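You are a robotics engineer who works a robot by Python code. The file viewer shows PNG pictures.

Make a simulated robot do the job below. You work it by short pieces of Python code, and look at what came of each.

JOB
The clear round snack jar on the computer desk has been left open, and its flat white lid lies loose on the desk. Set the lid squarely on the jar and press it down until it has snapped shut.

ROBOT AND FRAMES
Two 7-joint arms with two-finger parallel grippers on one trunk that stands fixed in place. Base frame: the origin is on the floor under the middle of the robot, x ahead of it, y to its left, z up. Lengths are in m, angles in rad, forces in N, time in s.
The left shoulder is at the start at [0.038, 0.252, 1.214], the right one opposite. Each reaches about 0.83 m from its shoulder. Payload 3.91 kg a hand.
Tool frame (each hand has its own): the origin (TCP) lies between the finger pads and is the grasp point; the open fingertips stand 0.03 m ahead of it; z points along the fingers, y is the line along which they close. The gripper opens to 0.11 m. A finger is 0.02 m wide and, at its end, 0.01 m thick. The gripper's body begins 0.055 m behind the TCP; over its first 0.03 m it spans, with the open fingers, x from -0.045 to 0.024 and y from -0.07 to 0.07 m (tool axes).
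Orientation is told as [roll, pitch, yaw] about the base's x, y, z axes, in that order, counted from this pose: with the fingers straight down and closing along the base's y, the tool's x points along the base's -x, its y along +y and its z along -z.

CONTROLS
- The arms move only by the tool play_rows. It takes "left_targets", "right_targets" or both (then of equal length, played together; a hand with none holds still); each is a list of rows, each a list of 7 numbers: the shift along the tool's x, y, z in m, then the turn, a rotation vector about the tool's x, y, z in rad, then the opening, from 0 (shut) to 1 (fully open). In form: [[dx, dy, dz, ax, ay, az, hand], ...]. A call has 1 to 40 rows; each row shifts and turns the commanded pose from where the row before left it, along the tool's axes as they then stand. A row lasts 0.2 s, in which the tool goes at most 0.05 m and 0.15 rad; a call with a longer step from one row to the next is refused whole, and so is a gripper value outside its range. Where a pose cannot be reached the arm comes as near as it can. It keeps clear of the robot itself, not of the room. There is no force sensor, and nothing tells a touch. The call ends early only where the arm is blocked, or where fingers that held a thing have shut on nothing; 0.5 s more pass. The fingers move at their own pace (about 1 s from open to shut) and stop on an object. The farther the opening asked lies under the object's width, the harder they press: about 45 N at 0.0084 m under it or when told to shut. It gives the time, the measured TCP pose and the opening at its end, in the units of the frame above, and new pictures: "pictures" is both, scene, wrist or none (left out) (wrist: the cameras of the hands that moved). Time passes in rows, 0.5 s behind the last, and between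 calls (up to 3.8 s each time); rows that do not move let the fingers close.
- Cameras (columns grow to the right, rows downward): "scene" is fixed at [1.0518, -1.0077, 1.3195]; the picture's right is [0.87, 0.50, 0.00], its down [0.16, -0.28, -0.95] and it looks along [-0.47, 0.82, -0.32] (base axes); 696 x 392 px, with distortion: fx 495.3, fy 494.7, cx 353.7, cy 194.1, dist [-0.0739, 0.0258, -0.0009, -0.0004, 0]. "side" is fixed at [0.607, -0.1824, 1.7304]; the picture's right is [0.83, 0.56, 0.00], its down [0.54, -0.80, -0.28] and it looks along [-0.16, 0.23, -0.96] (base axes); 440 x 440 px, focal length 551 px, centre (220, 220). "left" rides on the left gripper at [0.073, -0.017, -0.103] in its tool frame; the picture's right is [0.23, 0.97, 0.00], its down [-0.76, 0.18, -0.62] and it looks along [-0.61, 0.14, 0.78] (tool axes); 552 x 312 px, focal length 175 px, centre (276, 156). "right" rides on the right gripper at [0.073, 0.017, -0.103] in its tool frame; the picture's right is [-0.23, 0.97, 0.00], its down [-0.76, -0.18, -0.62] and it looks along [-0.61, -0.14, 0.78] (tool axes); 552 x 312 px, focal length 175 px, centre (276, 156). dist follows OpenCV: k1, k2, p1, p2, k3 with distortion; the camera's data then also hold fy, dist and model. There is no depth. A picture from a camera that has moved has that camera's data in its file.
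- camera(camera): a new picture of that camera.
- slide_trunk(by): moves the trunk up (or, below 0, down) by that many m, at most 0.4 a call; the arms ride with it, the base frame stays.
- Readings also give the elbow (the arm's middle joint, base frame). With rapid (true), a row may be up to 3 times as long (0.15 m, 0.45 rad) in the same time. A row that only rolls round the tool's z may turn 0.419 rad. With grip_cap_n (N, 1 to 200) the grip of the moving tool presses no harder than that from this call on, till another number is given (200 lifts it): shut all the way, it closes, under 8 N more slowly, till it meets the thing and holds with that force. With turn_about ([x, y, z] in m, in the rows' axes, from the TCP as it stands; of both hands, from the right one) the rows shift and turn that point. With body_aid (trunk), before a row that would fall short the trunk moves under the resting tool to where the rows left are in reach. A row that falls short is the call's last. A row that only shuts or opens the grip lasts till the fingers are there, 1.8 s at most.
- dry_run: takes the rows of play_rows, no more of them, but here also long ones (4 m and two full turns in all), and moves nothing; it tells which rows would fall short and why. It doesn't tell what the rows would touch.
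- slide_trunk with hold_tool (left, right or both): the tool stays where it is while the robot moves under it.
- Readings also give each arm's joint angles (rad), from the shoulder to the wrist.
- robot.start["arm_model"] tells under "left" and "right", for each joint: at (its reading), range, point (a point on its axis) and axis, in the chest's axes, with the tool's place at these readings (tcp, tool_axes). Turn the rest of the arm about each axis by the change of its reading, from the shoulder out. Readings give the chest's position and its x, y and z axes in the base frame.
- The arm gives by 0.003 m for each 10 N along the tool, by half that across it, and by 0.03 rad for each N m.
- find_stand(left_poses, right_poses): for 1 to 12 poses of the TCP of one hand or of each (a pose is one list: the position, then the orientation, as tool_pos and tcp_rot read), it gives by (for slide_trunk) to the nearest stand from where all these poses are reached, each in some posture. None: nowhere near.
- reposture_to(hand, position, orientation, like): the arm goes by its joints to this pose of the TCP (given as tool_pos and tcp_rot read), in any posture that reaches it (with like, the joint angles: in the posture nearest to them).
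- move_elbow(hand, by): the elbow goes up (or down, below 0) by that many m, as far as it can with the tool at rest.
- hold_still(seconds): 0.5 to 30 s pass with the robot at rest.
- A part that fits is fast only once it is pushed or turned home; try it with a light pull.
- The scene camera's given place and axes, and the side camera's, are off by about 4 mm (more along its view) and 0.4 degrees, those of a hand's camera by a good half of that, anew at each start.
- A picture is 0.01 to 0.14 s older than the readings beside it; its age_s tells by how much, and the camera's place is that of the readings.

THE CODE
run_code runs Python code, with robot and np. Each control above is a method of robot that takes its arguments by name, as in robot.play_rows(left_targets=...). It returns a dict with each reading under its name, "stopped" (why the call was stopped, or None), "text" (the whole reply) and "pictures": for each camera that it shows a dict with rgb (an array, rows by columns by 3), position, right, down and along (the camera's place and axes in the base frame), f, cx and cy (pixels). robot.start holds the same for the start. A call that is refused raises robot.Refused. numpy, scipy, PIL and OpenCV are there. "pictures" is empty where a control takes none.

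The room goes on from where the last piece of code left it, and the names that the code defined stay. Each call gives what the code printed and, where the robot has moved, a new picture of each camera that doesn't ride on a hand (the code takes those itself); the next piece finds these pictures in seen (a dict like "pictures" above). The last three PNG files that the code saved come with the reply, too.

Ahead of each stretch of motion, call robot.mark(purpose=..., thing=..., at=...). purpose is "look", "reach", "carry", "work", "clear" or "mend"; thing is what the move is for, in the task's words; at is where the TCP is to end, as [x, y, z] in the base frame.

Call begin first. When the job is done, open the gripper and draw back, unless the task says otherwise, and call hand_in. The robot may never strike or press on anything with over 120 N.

Request:
begin()

```text
The code runs in /workdir/runs/start0.
t: 0.0
left_tool_pos: [0.2835, 0.0967, 1.1206]
left_tcp_rot: [0.001, 0.0, 0.0]
left_width: 0.1101
left_joint angles: [2.92, 0.351, -2.217, 2.337, -0.82, 0.915, -1.756]
left_elbow: [0.216, 0.3435, 1.4826]
right_tool_pos: [0.4197, -0.239, 1.1146]
right_tcp_rot: [0.001, -0.002, -0.002]
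right_width: 0.11
right_joint angles: [-0.375, 2.431, 0.721, 2.018, 2.107, -1.183, 0.916]
right_elbow: [0.2189, -0.4536, 1.4072]
trunk travel left (down, up): [-0.469, 0.045]
chest position: [0.0182, 0.0003, 1.2203]
chest axes: [[0.9543, 0.0, -0.2989], [0.0, 1.0, 0.0], [0.2989, 0.0, 0.9543]]
at 0 s; pictures: scene, side
```

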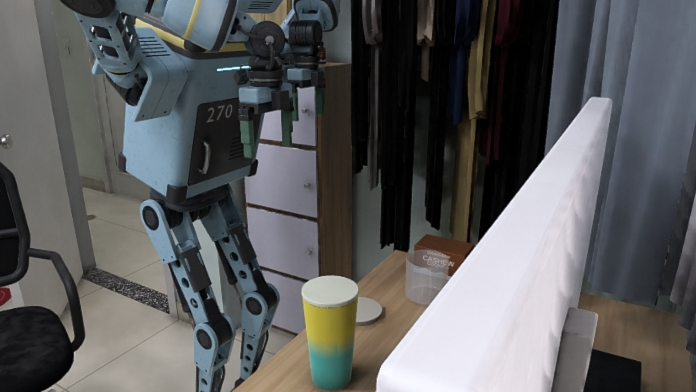

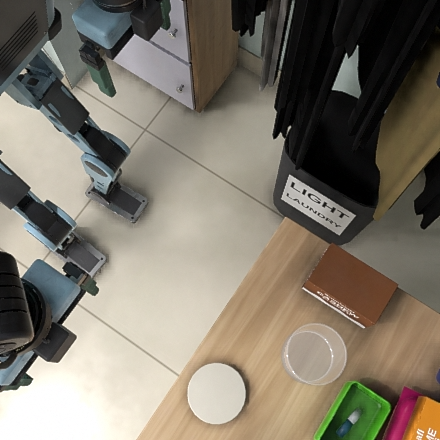

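```python
from PIL import Image
import cv2
print(robot.start.keys())
P={}
for c in ['scene','side','left','right']:
    r=robot.camera(camera=c)
    p=r['pictures'][c]; P[c]=p
    print(c,{k:v for k,v in p.items() if k!='rgb'})
def zoom(p,box,s,name):
    im=Image.fromarray(p['rgb']).crop(box); im=im.resize((im.width*s,im.height*s),Image.BICUBIC); im.save(name)
zoom(P['scene'],(330,220,490,340),7,'a.png')
zoom(P['side'],(170,270,390,440),5,'b.png')
zoom(P['right'],(0,0,552,312),2,'c.png')
print(robot.start['arm_model'])
```

```text
dict_keys(['stopped', 'text', 't', 'left_tool_pos', 'left_tcp_rot', 'left_width', 'left_joint angles', 'left_elbow', 'right_tool_pos', 'right_tcp_rot', 'right_width', 'right_joint angles', 'right_elbow', 'trunk travel left (down, up)', 'chest position', 'chest axes', 'pictures', 'arm_model'])
scene {'position': array([ 1.0518, -1.0077,  1.3195]), 'right': array([0.8684, 0.4958, 0.    ]), 'down': array([ 0.1593, -0.279 , -0.947 ]), 'along': array([-0.4695,  0.8224, -0.3212]), 'f': 495.3, 'cx': 353.7, 'cy': 194.1, 'fy': 494.7, 'dist': array([-0.0739,  0.0258, -0.0009, -0.0004,  0.    ]), 'model': 'radial', 'age_s': 0.045}
side {'position': array([ 0.607 , -0.1824,  1.7304]), 'right': array([0.83  , 0.5578, 0.    ]), 'down': array([ 0.5352, -0.7963, -0.2819]), 'along': array([-0.1573,  0.234 , -0.9594]), 'f': 551.2, 'cx': 220.0, 'cy': 220.0, 'age_s': 0.031}
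left {'position': array([0.2095, 0.0797, 1.2246]), 'right': array([-2.273e-01,  9.739e-01, -1.000e-04]), 'down': array([0.7614, 0.1778, 0.6234]), 'along': array([ 0.6071,  0.1416, -0.7819]), 'f': 174.6, 'cx': 276.0, 'cy': 156.0, 'age_s': 0.028}
right {'position': array([ 0.3454, -0.2238,  1.2171]), 'right': array([2.282e-01, 9.736e-01, 9.000e-04]), 'down': array([ 0.7611, -0.179 ,  0.6234]), 'along': array([ 0.6071, -0.1415, -0.7819]), 'f': 174.6, 'cx': 276.0, 'cy': 156.0, 'age_s': 0.05}
{'left': {'at': [2.91924, 0.34994, -2.21622, 2.33665, -0.821, 0.91385, -1.7565], 'range': [[-1.15192, 2.96706], [-0.40143, 2.56563], [-2.56563, 2.56563], [0.03491, 2.51327], [-2.86234, 2.86234], [-2.00713, 2.00713], [-3.00197, 3.00197]], 'point': [[0.02, 0.182, 0.0], [0.02, 0.252, 0.0], [0.0407, 0.2862, 0.0915], [0.1084, 0.3436, 0.309], [0.158, 0.2589, 0.2787], [0.2255, 0.0962, 0.1663], [0.242, 0.0962, 0.1138]], 'axis': [[0.0, -1.0, 0.0], [-0.9754, 0.0, 0.2206], [-0.2072, -0.3429, -0.9162], [0.7337, 0.5651, -0.3774], [-0.3229, 0.7786, 0.5381], [0.9376, 0.1854, 0.2943], [-0.2996, 0.0006, 0.9541]], 'slides': [False, False, False, False, False, False, False], 'tcp': [0.2824, 0.0961, -0.015], 'tool_axes': [[-0.9541, -0.0008, -0.2996], [-0.0006, 1.0, -0.0008], [0.2996, -0.0006, -0.9541]]}, 'right': {'at': [-0.3749, 2.43072, 0.72117, 2.01847, 2.10591, -1.18264, 0.9163], 'range': [[-1.15192, 2.96706], [-0.40143, 2.56563], [-2.56563, 2.56563], [0.03491, 2.51327], [-2.86234, 2.86234], [-2.00713, 2.00713], [-3.00197, 3.00197]], 'point': [[0.02, -0.182, 0.0], [0.02, -0.252, 0.0], [0.0477, -0.3171, 0.0704], [0.1381, -0.4542, 0.2384], [0.2208, -0.3932, 0.2403], [0.357, -0.24, 0.2002], [0.3735, -0.24, 0.1478]], 'axis': [[0.0, -1.0, 0.0], [-0.9305, 0.0, 0.3662], [0.2775, -0.6525, 0.7051], [-0.4348, 0.5691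, 0.6978], [0.6522, 0.7334, -0.1918], [0.7559, -0.61, 0.2377], [0.2999, -0.0001, -0.954]], 'slides': [False, False, False, False, False, False, False], 'tcp': [0.414, -0.24, 0.019], 'tool_axes': [[-0.954, 0.0016, -0.2999], [0.0016, 1.0, 0.0004], [0.2999, -0.0001, -0.954]]}}
at 0 s; pictures: a.png, b.png, c.png
```

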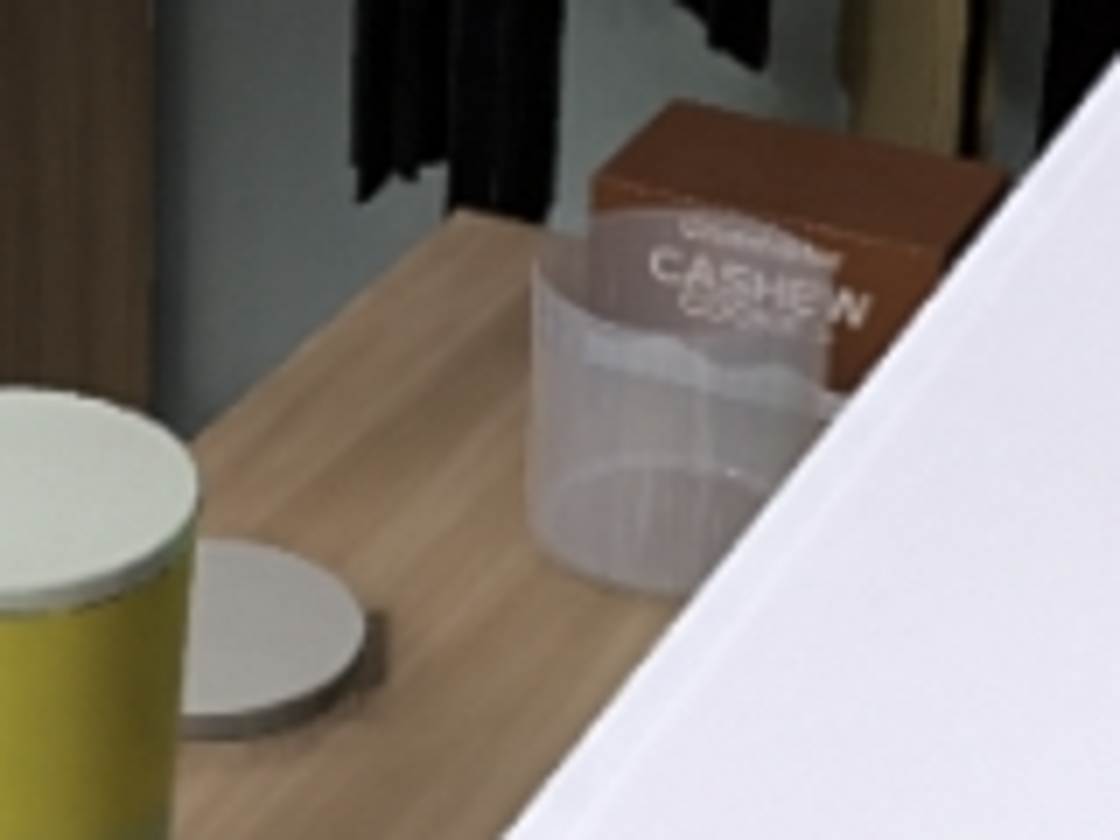

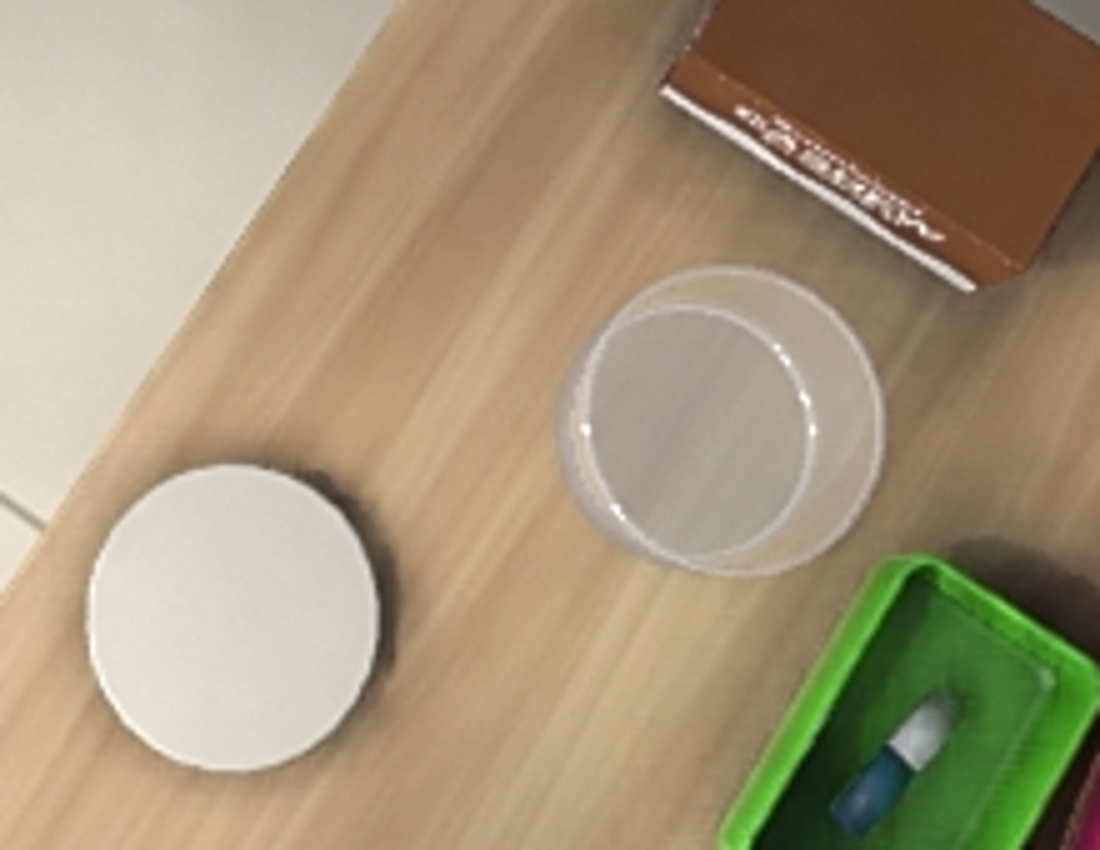

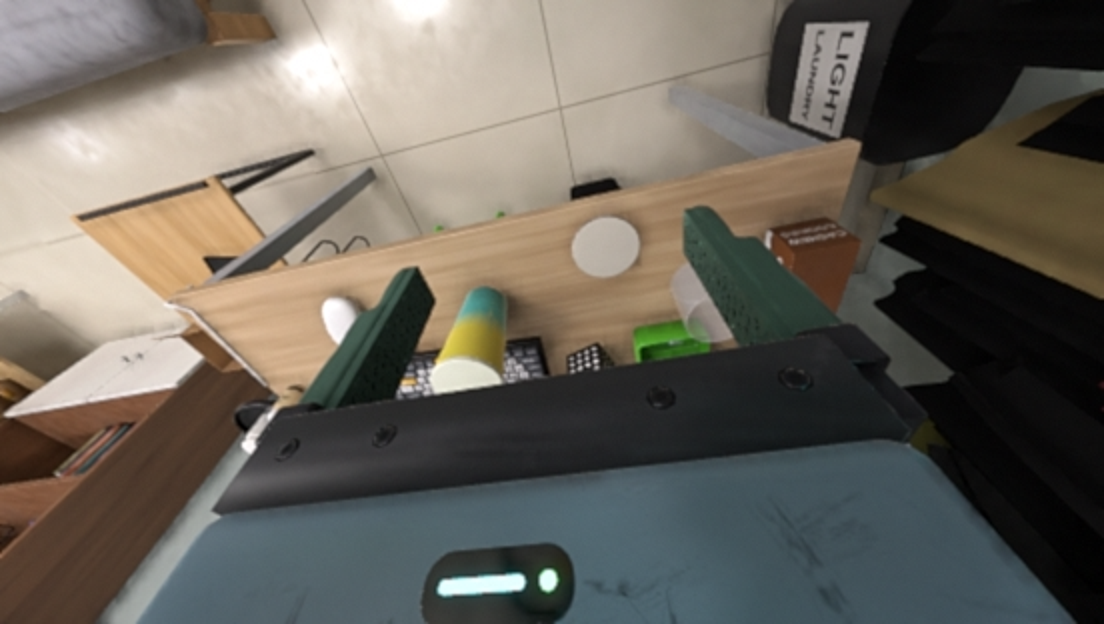

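```python
from scipy.optimize import least_squares
from scipy.spatial.transform import Rotation as Rot
from scipy import ndimage as ndi
def proj(p,X):
    X=np.atleast_2d(X)-p['position']
    z=X@p['along']; x=X@p['right']/z; y=X@p['down']/z
    if 'dist' in p:
        k1,k2,p1,p2,k3=p['dist']; r2=x*x+y*y; f=1+k1*r2+k2*r2**2+k3*r2**3
        x,y=x*f+2*p1*x*y+p2*(r2+2*x*x), y*f+p1*(r2+2*y*y)+2*p2*x*y
    return np.c_[p['f']*x+p['cx'], p.get('fy',p['f'])*y+p['cy']]
def ray(p,u,v):
    x=(u-p['cx'])/p['f']; y=(v-p['cy'])/p.get('fy',p['f'])
    if 'dist' in p:
        x,y=cv2.undistortPoints(np.array([[[x,y]]],float),np.eye(3),np.array(p['dist']))[0,0]
    d=p['along']+x*p['right']+y*p['down']; return d/np.linalg.norm(d)
def onz(p,u,v,z):
    d=ray(p,u,v); return p['position']+d*(z-p['position'][2])/d[2]
def tri(obs):
    A=np.zeros((3,3));b=np.zeros(3)
    for p,u,v in obs:
        d=ray(p,u,v);M=np.eye(3)-np.outer(d,d);A+=M;b+=M@p['position']
    X=np.linalg.solve(A,b); return X,[ (proj(p,X)[0]-[u,v]).round(1) for p,u,v in obs]
sc,sd,rc,lc=P['scene'],P['side'],P['right'],P['left']
print('lid',tri([(sc,330+215/7,220+627/7),(sd,170+233/5,270+617/5),(rc,303,123)]))
print('jar top',tri([(sc,330+686/7,220+273/7),(sd,170+731/5,270+421/5)]))
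print('jar bot',tri([(sc,330+675/7,220+527/7),(sd,170+695/5,270+432/5)]))
print('desk corner',tri([(sc,330+459/7,220+208/7),(sd,285,216),(rc,861/2,141/2)]))
print('tumbler top',tri([(sc,330,290),(rc,467/2,377/2)]))
zoom(P['left'],(0,0,552,312),2,'c.png')
zoom(P['right'],(260,90,440,200),6,'b.png')
zoom(P['scene'],(0,0,696,392),2,'a.png')
```

```text
lid (array([ 0.60962693, -0.20111532,  0.74481217]), [array([0.4, 0.6]), array([-1.4, -1.1]), array([0.2, 0.7])])
jar top (array([ 0.70680126, -0.0637438 ,  0.8315811 ]), [array([ 1.6, -0.2]), array([-2.3, -0.4])])
jar bot (array([ 0.70820496, -0.06195305,  0.73910976]), [array([ 1.9, -0.2]), array([-2.5, -0.4])])
desk corner (array([0.53824018, 0.13362578, 0.73513394]), [array([ 1.5, -0.3]), array([-1.8, -0.2]), array([-0.3, -0.2])])
tumbler top (array([ 0.66443049, -0.41099689,  0.91268337]), [array([-1.2,  0.5]), array([0.7, 0.5])])
at 0 s; pictures: c.png, b.png, a.png
```

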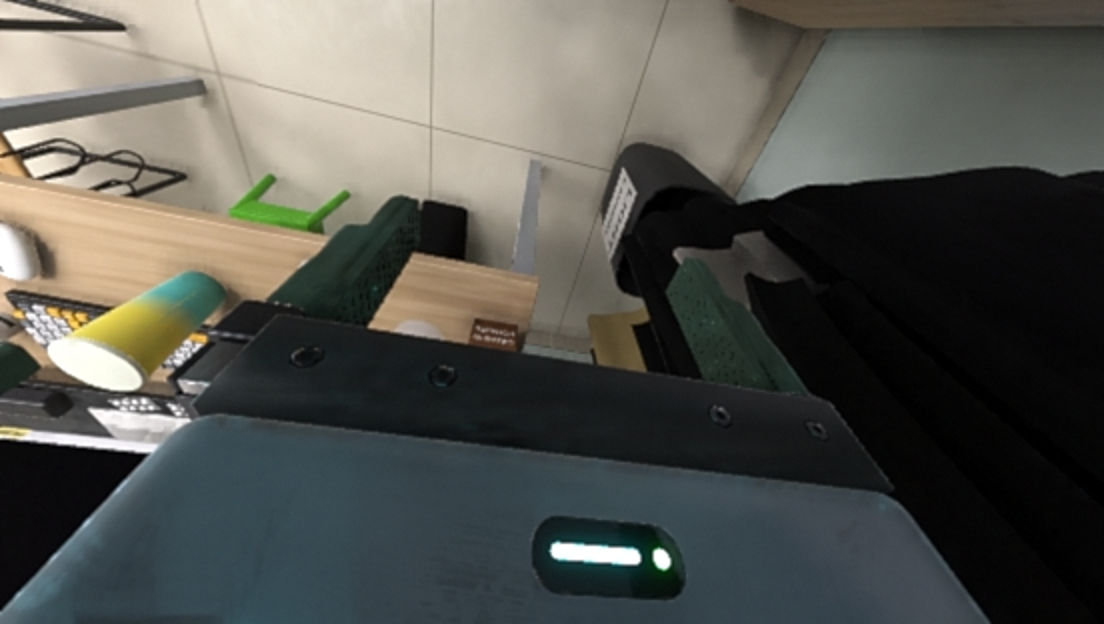

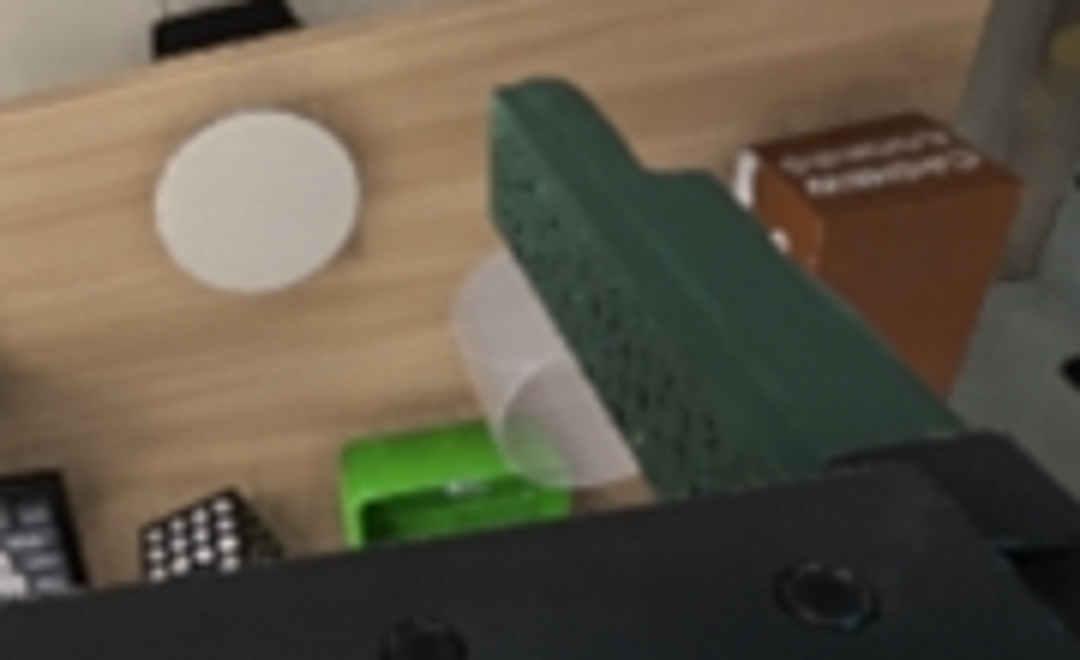

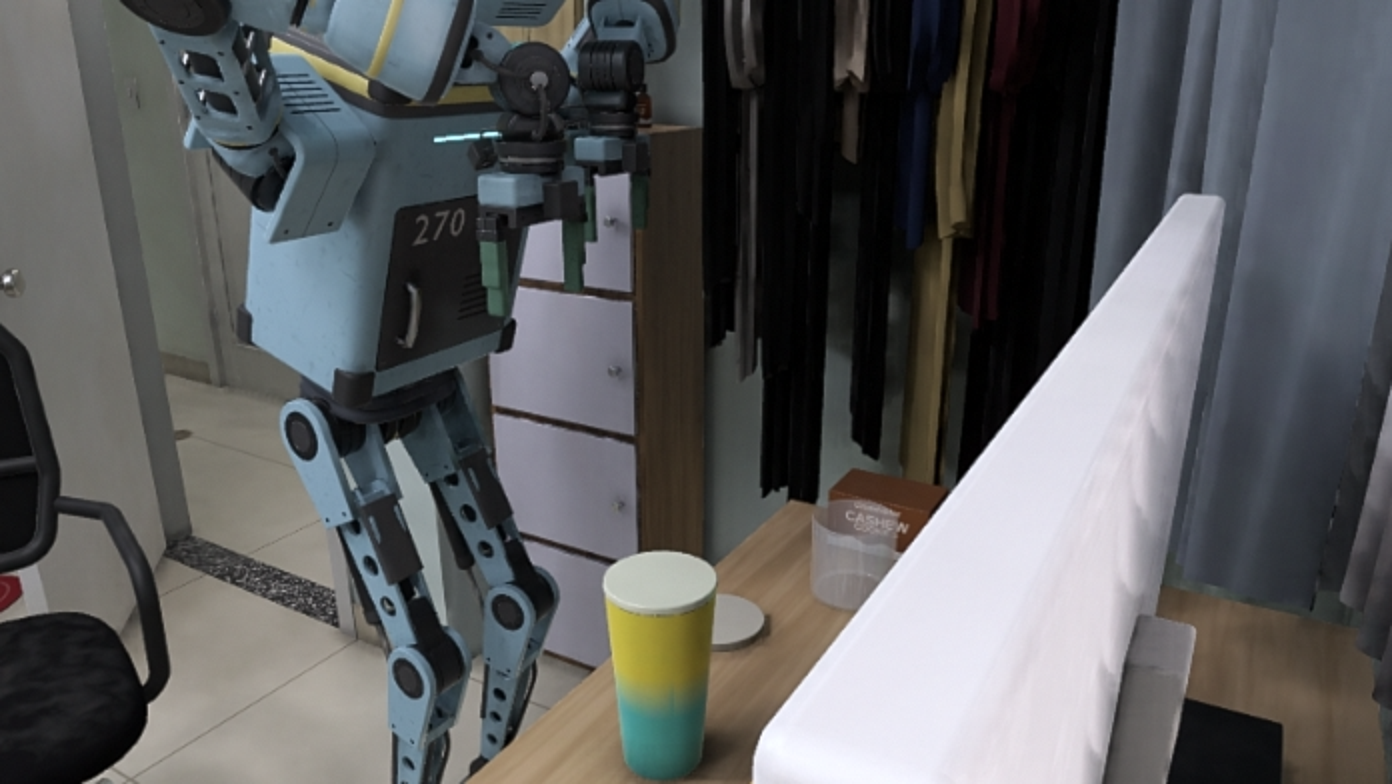

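```python
def avg(c,n=8):
    ps=[robot.camera(camera=c)['pictures'][c] for _ in range(n)]
    p=dict(ps[-1]); p['img']=np.mean([q['rgb'].astype(float) for q in ps],0); p['rgb']=p['img'].round().astype(np.uint8)
    p['sd']=np.std([q['rgb'].astype(float) for q in ps],0).mean()
    return p
A0={c:avg(c) for c in ['scene','side','left','right']}
print({c:A0[c]['sd'] for c in A0})
for pitch in [0,-0.15,-0.3,-0.45]:
  for yaw in [0,0.3]:
    r=robot.find_stand(right_poses=[[0.61,-0.2,0.765,0,pitch,yaw],[0.61,-0.2,0.9,0,pitch,yaw],[0.707,-0.063,0.91,0,pitch,yaw],[0.707,-0.063,0.85,0,pitch,yaw]])
    print(pitch,yaw,r['text'])
zoom(A0['scene'],(340,285,400,335),18,'a.png')
zoom(A0['scene'],(395,235,465,315),13,'b.png')
zoom(A0['side'],(270,310,360,400),11,'c.png')
```

```text
{'scene': np.float64(0.6869777482921965), 'side': np.float64(0.7606551153779703), 'left': np.float64(2.8728378468701345), 'right': np.float64(5.871015465427834)}
0 0 by: None
0 0.3 by: None
-0.15 0 by: None
-0.15 0.3 by: None
-0.3 0 by: -0.2
-0.3 0.3 by: -0.2
-0.45 0 by: -0.3
-0.45 0.3 by: -0.3
at 0 s; pictures: scene, side, a.png, b.png, c.png
```

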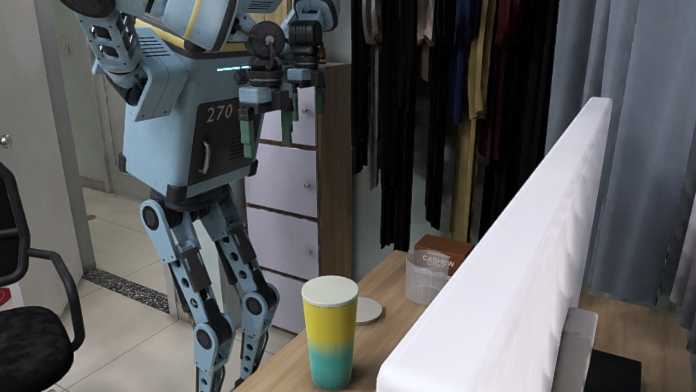

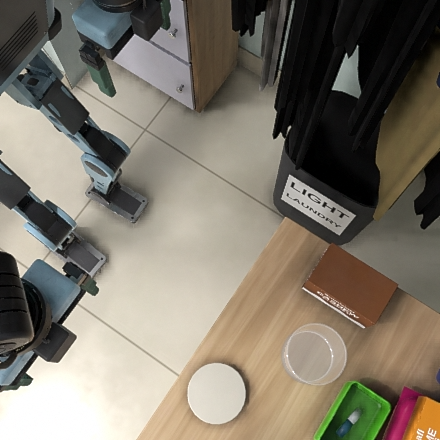

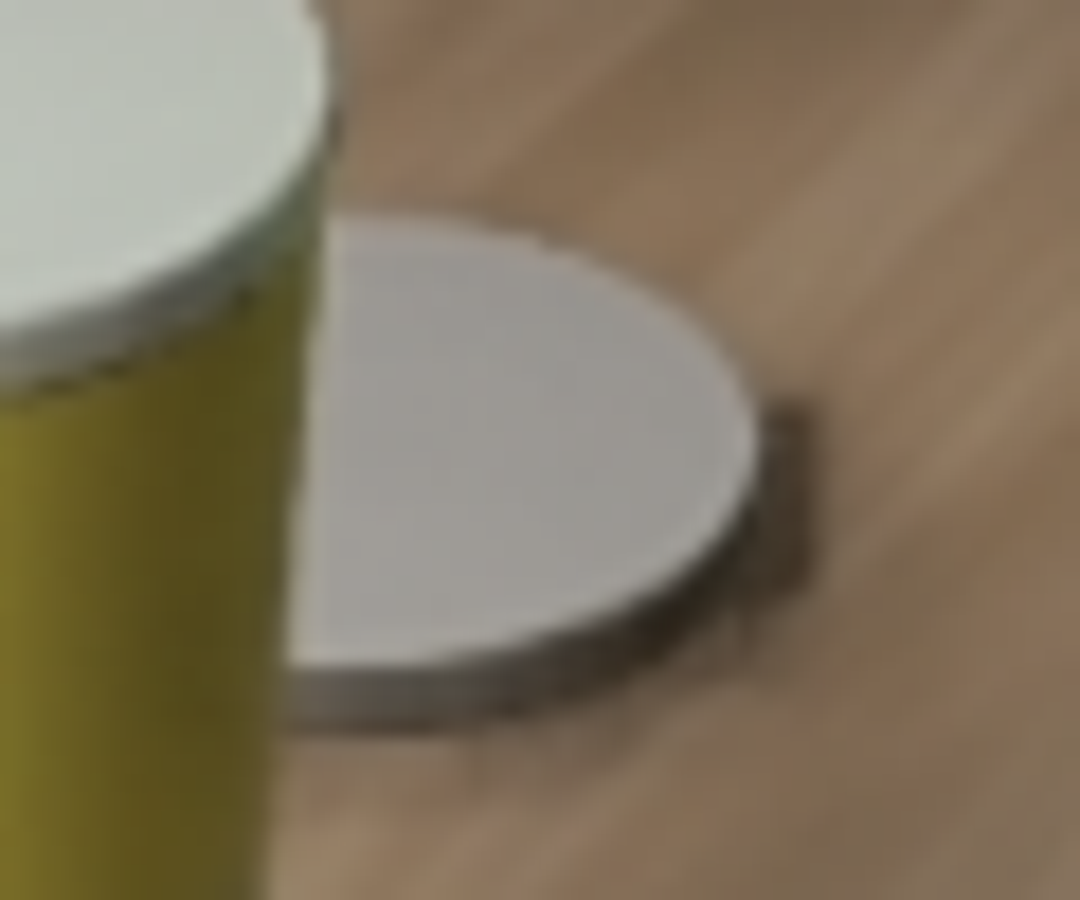

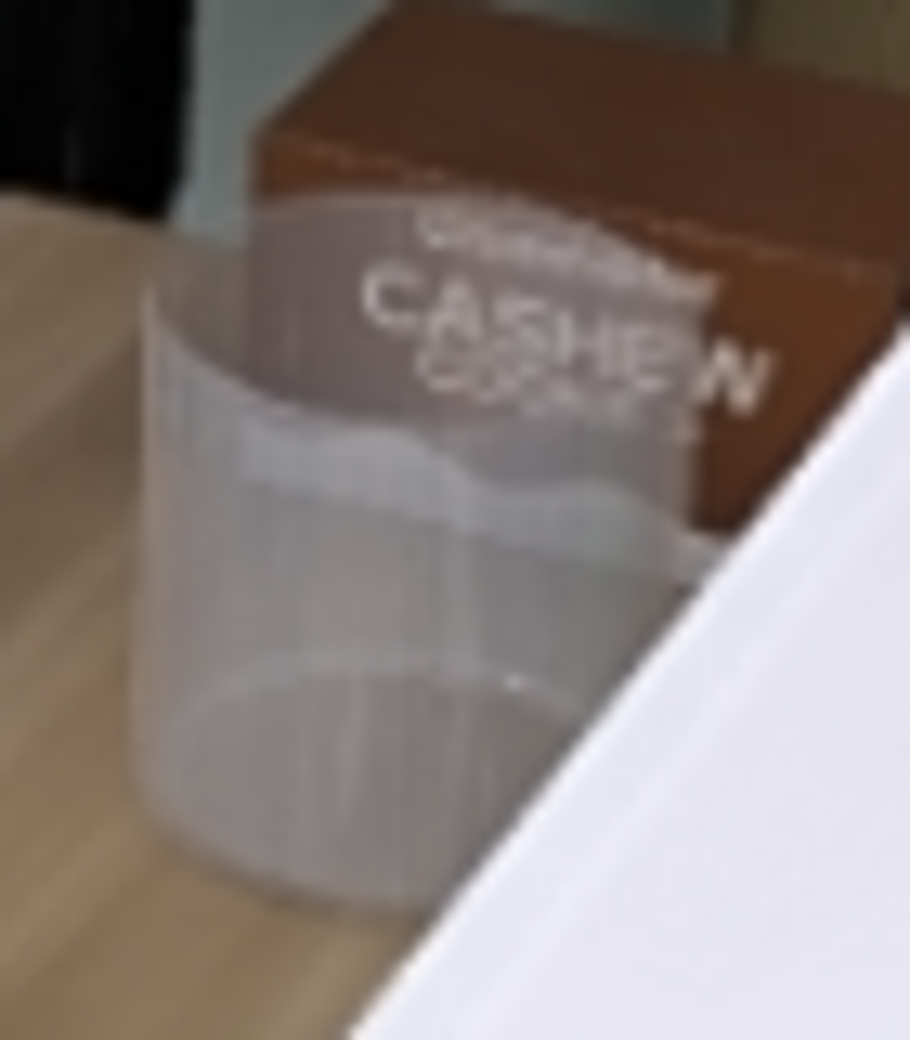

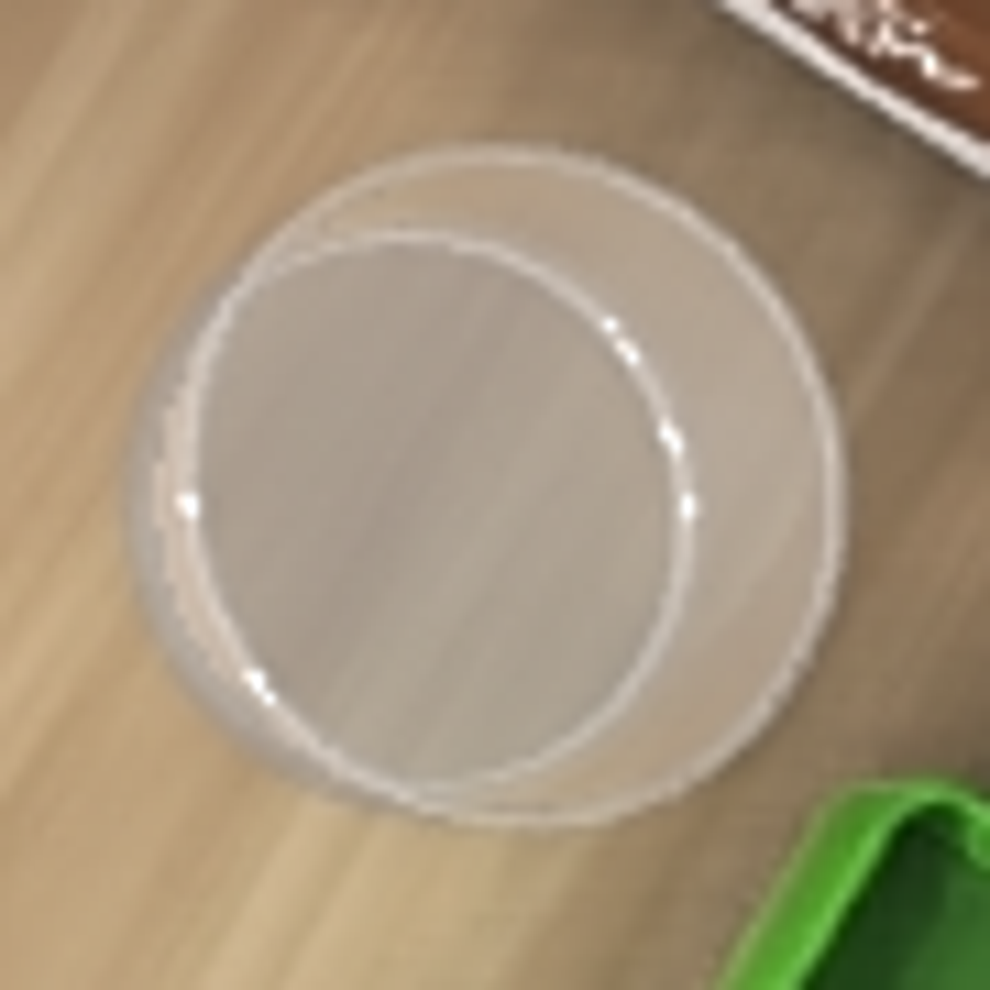

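```python
R0=np.diag([-1.,1,-1])
def Rm(rpy): return Rot.from_euler('xyz',rpy).as_matrix()@R0
def rpy(R): return Rot.from_matrix(R@R0.T).as_euler('xyz')
for pitch in [-0.1,-0.15,-0.2,-0.25,-0.3,-0.35,-0.4,-0.5]:
  out=[]
  for yaw in [0,0.27,0.55]:
    z=Rm([0,pitch,yaw])[:,2]
    ps=[list(np.array(t)-0.026*z)+[0,pitch,yaw] for t in ([0.61,-0.2,0.74],[0.61,-0.2,0.86],[0.707,-0.063,0.87],[0.707,-0.063,0.81])]
    out.append(robot.find_stand(right_poses=ps)['by'])
  print(pitch,out)

def circ(c,r,th): return np.c_[c[0]+r*np.cos(th),c[1]+r*np.sin(th),np.full(len(th),c[2])]
def samp(img,uv): # uv continuous coords, pixel centres at +0.5
    return ndi.map_coordinates(img,[uv[:,1]-0.5,uv[:,0]-0.5],order=3,mode='nearest')
def edges(p,c,r,ths,feat,w=3.0,sign=0,off=(0,0),ridge=False):
    img=feat(p['img']); out=[]
    co=ndi.spline_filter(img,3)
    for t in ths:
        a=proj(p,circ(c,r,np.array([t-0.01,t,t+0.01])))+off
        tg=a[2]-a[0]; n=np.array([tg[1],-tg[0]]); n/=np.linalg.norm(n)
        if n@(a[1]-off-proj(p,c)[0])<0:n=-n
        s=np.arange(-w,w+.01,0.05); tg/=np.linalg.norm(tg)
        v=0
        for k in(-0.7,0,0.7):
            uv=a[1]+s[:,None]*n+k*tg
            v=v+ndi.map_coordinates(co,[uv[:,1]-0.5,uv[:,0]-0.5],order=3,mode='nearest',prefilter=False)/3
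        g=ndi.gaussian_filter1d(v,8,order=0 if ridge else 1,mode='nearest')
        g=np.abs(g) if sign==0 else sign*g
        i=np.argmax(g)
        if 3<i<len(s)-4: out.append(a[1]+s[i]*n)
    return np.array(out)
def show(p,box,s,name,pts=[],curves=[]):
    im=Image.fromarray(p['rgb']).crop(box); im=np.array(im.resize((im.width*s,im.height*s),Image.BICUBIC))
    cols=[(255,0,0),(0,255,0),(0,120,255),(255,255,0),(255,0,255)]
    for k,q in enumerate(pts):
        for u,v in q: cv2.circle(im,(int((u-box[0])*s),int((v-box[1])*s)),2,cols[k%5],-1)
    for k,q in enumerate(curves):
        cv2.polylines(im,[((q-box[:2])*s).astype(np.int32)],False,cols[k%5],1)
    Image.fromarray(im).save(name)
blue=lambda im:im[...,2]
gray=lambda im:im.mean(2)
TH=np.linspace(0,2*np.pi,72,endpoint=False)
def fitz(p,pts,z):
    X=np.array([onz(p,u,v,z)[:2] for u,v in pts])
    f=least_squares(lambda q:np.linalg.norm(X-q[:2],axis=1)-q[2],[*X.mean(0),0.05],loss='soft_l1',f_scale=0.0004)
    return f.x.round(4),np.std(f.fun).round(5)
E={}
c=onz(sd,216.6,393.4,0.745); E['lid','side']=edges(A0['side'],c,0.05,TH,blue,2.5,-1)
c=onz(rc,303,123.5,0.745); E['lid','right']=edges(A0['right'],c,0.05,TH,blue,2.5,-1)
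c=onz(sc,359.5,309.5,0.745); e=edges(A0['scene'],c,0.05,TH,blue,2.5,-1); E['lid','scene']=e[e[:,0]>359.5]
c=onz(sd,316.5,354.2,0.831); E['jar','side']=edges(A0['side'],c,0.0485,TH,blue,2.2,1,ridge=True)
c=onz(sc,427.6,259,0.831); E['jar','scene']=edges(A0['scene'],c,0.0485,TH,blue,1.8,0)
for k in E: print(k,fitz(A0[k[1]],E[k],0.745 if k[0]=='lid' else 0.831))
show(A0['side'],(175,310,360,435),6,'a.png',[E['lid','side'],E['jar','side']])
show(A0['scene'],(345,235,465,330),9,'b.png',[E['lid','scene'],E['jar','scene']])
show(A0['right'],(275,95,385,185),10,'c.png',[E['lid','right']],[proj(A0['right'],circ([0.707,-0.063,z],0.0485,TH)) for z in (0.736,0.831)])
```

```text
-0.1 [None, None, None]
-0.15 [None, None, None]
-0.2 [None, -0.3, -0.3]
-0.25 [-0.3, -0.3, -0.3]
-0.3 [-0.3, -0.3, -0.3]
-0.35 [-0.3, -0.3, -0.3]
-0.4 [-0.3, -0.3, -0.3]
-0.5 [-0.3, -0.3, -0.3]
('lid', 'side') (array([ 0.6122, -0.2009,  0.0499]), np.float64(0.00019))
('lid', 'right') (array([ 0.6119, -0.2026,  0.0506]), np.float64(0.00039))
('lid', 'scene') (array([ 0.6027, -0.1998,  0.0502]), np.float64(0.00024))
('jar', 'side') (array([ 0.7099, -0.0616,  0.0466]), np.float64(0.00022))
('jar', 'scene') (array([ 0.7021, -0.0632,  0.047 ]), np.float64(0.00266))
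at 0 s; pictures: scene, side, a.png, b.png, c.png
```

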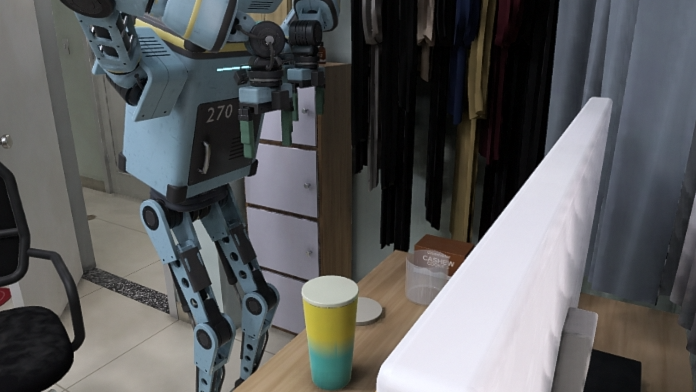

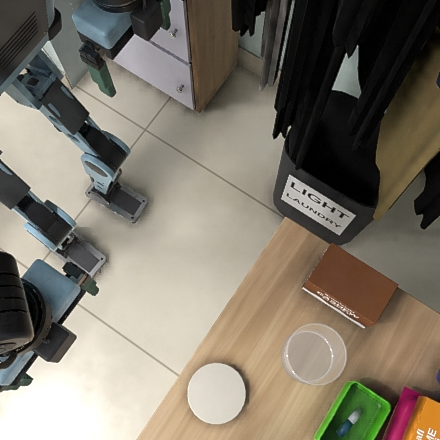

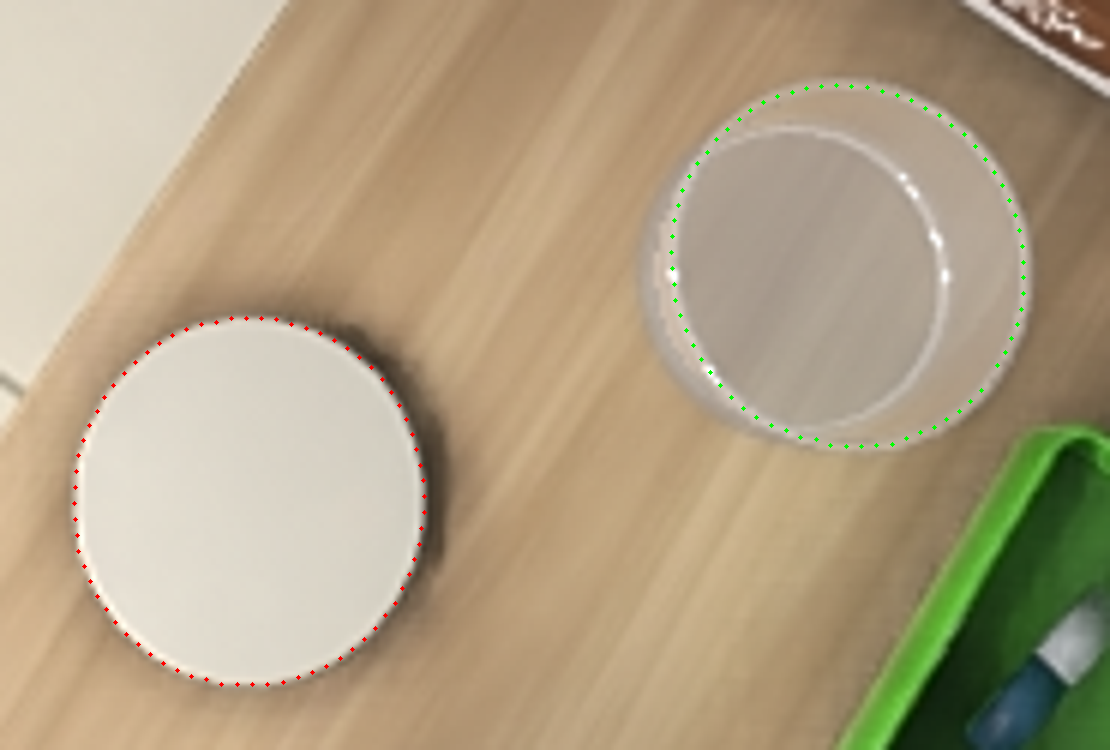

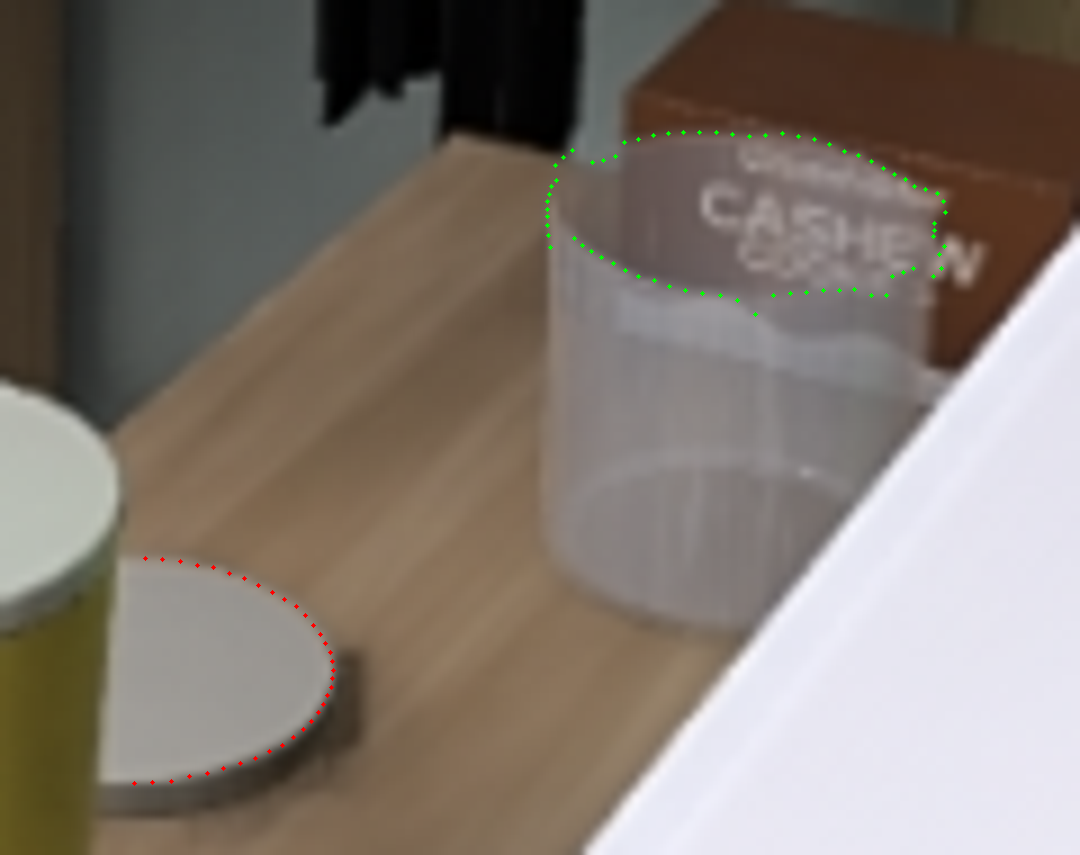

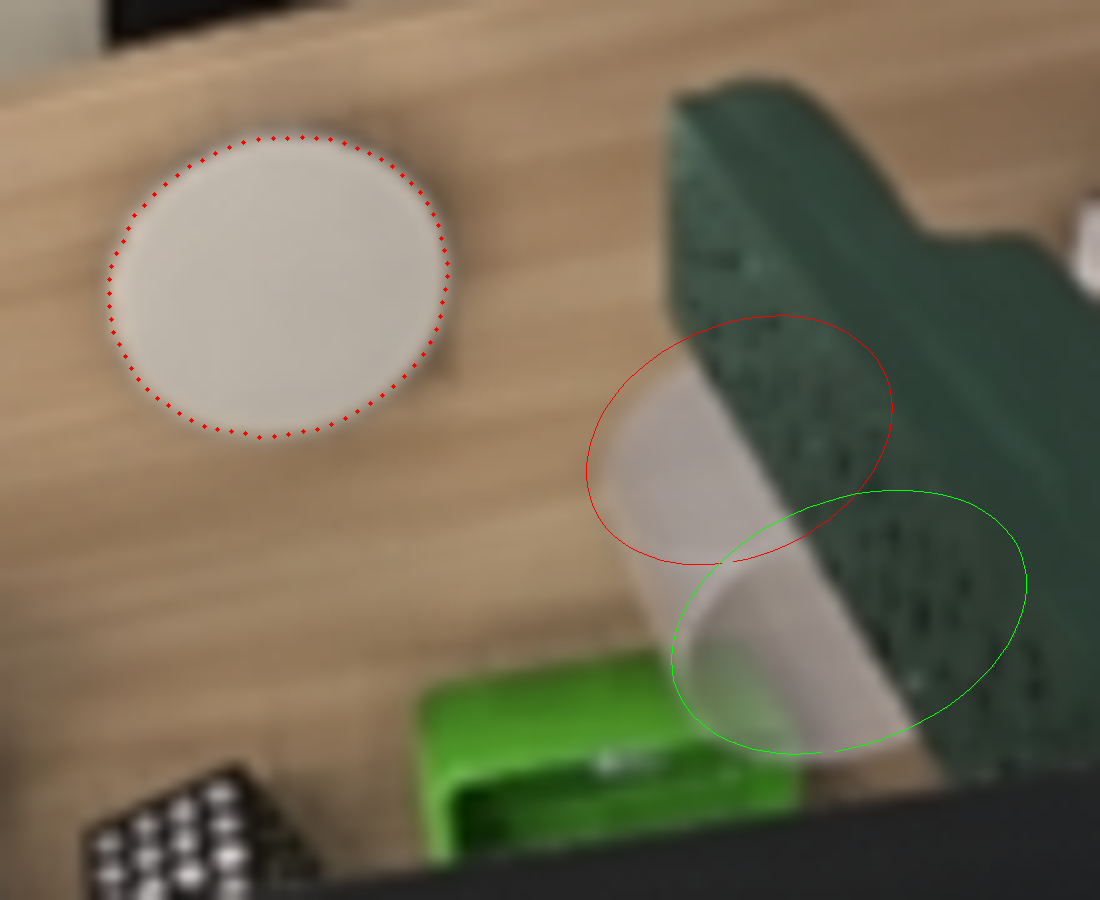

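```python
print('cabinet base corner',onz(sd,197,112,0),onz(sd,237,68,0))
print('laundry',onz(sd,320,200,0.3))
print('chair seat',onz(sc,72,355,0.48),'arm',onz(sc,60,258,0.68), 'back',onz(sc,5,165,0.95),onz(sc,5,165,0.85))
print('box top',tri([(sc,330+592/7,220+175/7),(sd,170+690/5,270+55/5),(rc,260+820/6,90+218/6)]))
print('green',tri([(sd,170+890/5,270+560/5),(rc,260+565/6,90+478/6)]))
for z in (1.1,1.15,1.2): print('monitor top',z,onz(sc,592,98,z),onz(sc,382,365,z))
for z in [0.65,0.7,0.75,0.8,0.85,0.9,0.95,1.0]:
    lo,hi=0.6,0.9;by=None
    for i in range(7):
        m=(lo+hi)/2
        b=robot.find_stand(right_poses=[[m,-0.063,z,0,-0.3,0.27]])['by']
        if b is None: hi=m
        else: lo=m;by=b
    print(z,round(lo,3),by,robot.find_stand(right_poses=[[0.705,-0.063,z,0,-0.3,0.27]])['by'])
print(robot.find_stand(right_poses=[[0.605,-0.2,0.76,0,-0.3,0.27]])['by'])
```

```text
cabinet base corner [0.03898435 0.51948656 0.        ] [0.05885173 0.74160403 0.        ]
laundry [0.56760872 0.3662842  0.3       ]
chair seat [-0.16323098 -0.43093602  0.48      ] arm [-0.34483486 -0.31507245  0.68      ] back [-0.50086572 -0.33771616  0.95      ] [-0.92107295 -0.15639442  0.85      ]
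box top (array([0.63531453, 0.03310202, 0.81138688]), [array([ 1.9, -0.3]), array([-2.6, -0. ]), array([ 0.1, -0.2])])
green (array([ 0.77794421, -0.0667799 ,  0.80502396]), [array([ 0.1, -0.4]), array([-0.2,  0.1])])
monitor top 1.1 [0.92870439 0.82837605 1.1       ] [ 0.92925528 -0.7538123   1.1       ]
monitor top 1.15 [0.95674439 0.41013549 1.15      ] [ 0.9571698  -0.81164549  1.15      ]
monitor top 1.2 [ 0.98478439 -0.00810507  1.2       ] [ 0.98508431 -0.86947868  1.2       ]
0.65 0.778 -0.4 -0.4
0.7 0.773 -0.4 -0.4
0.75 0.764 -0.4 -0.4
0.8 0.75 -0.4 -0.3
0.85 0.736 -0.3 -0.3
0.9 0.722 -0.3 -0.2
0.95 0.71 -0.2 -0.1
1.0 0.703 -0.1 None
-0.1
at 0 s; pictures: scene, side
```

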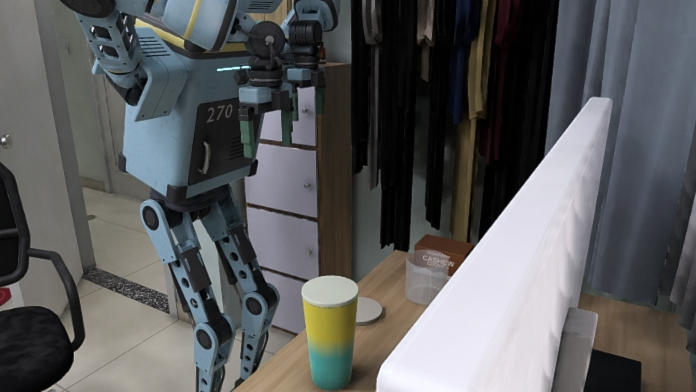

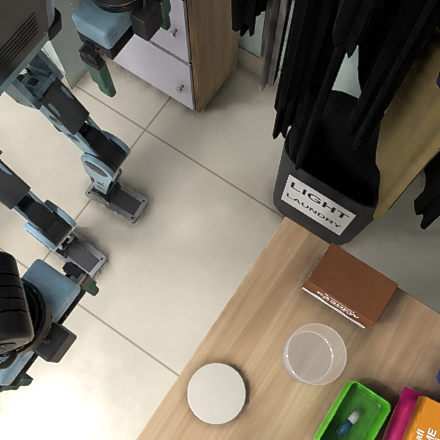

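```python
def bright(p,g=0.45):
    q=dict(p); q['rgb']=(255*(p['img']/255)**g).astype(np.uint8); return q
zoom(bright(A0['left']),(280,0,552,312),4,'a.png')
zoom(bright(A0['side']),(150,0,440,250),4,'b.png')
zoom(bright(A0['scene']),(260,0,560,270),4,'c.png')
```

```text
at 0 s; pictures: a.png, b.png, c.png
```

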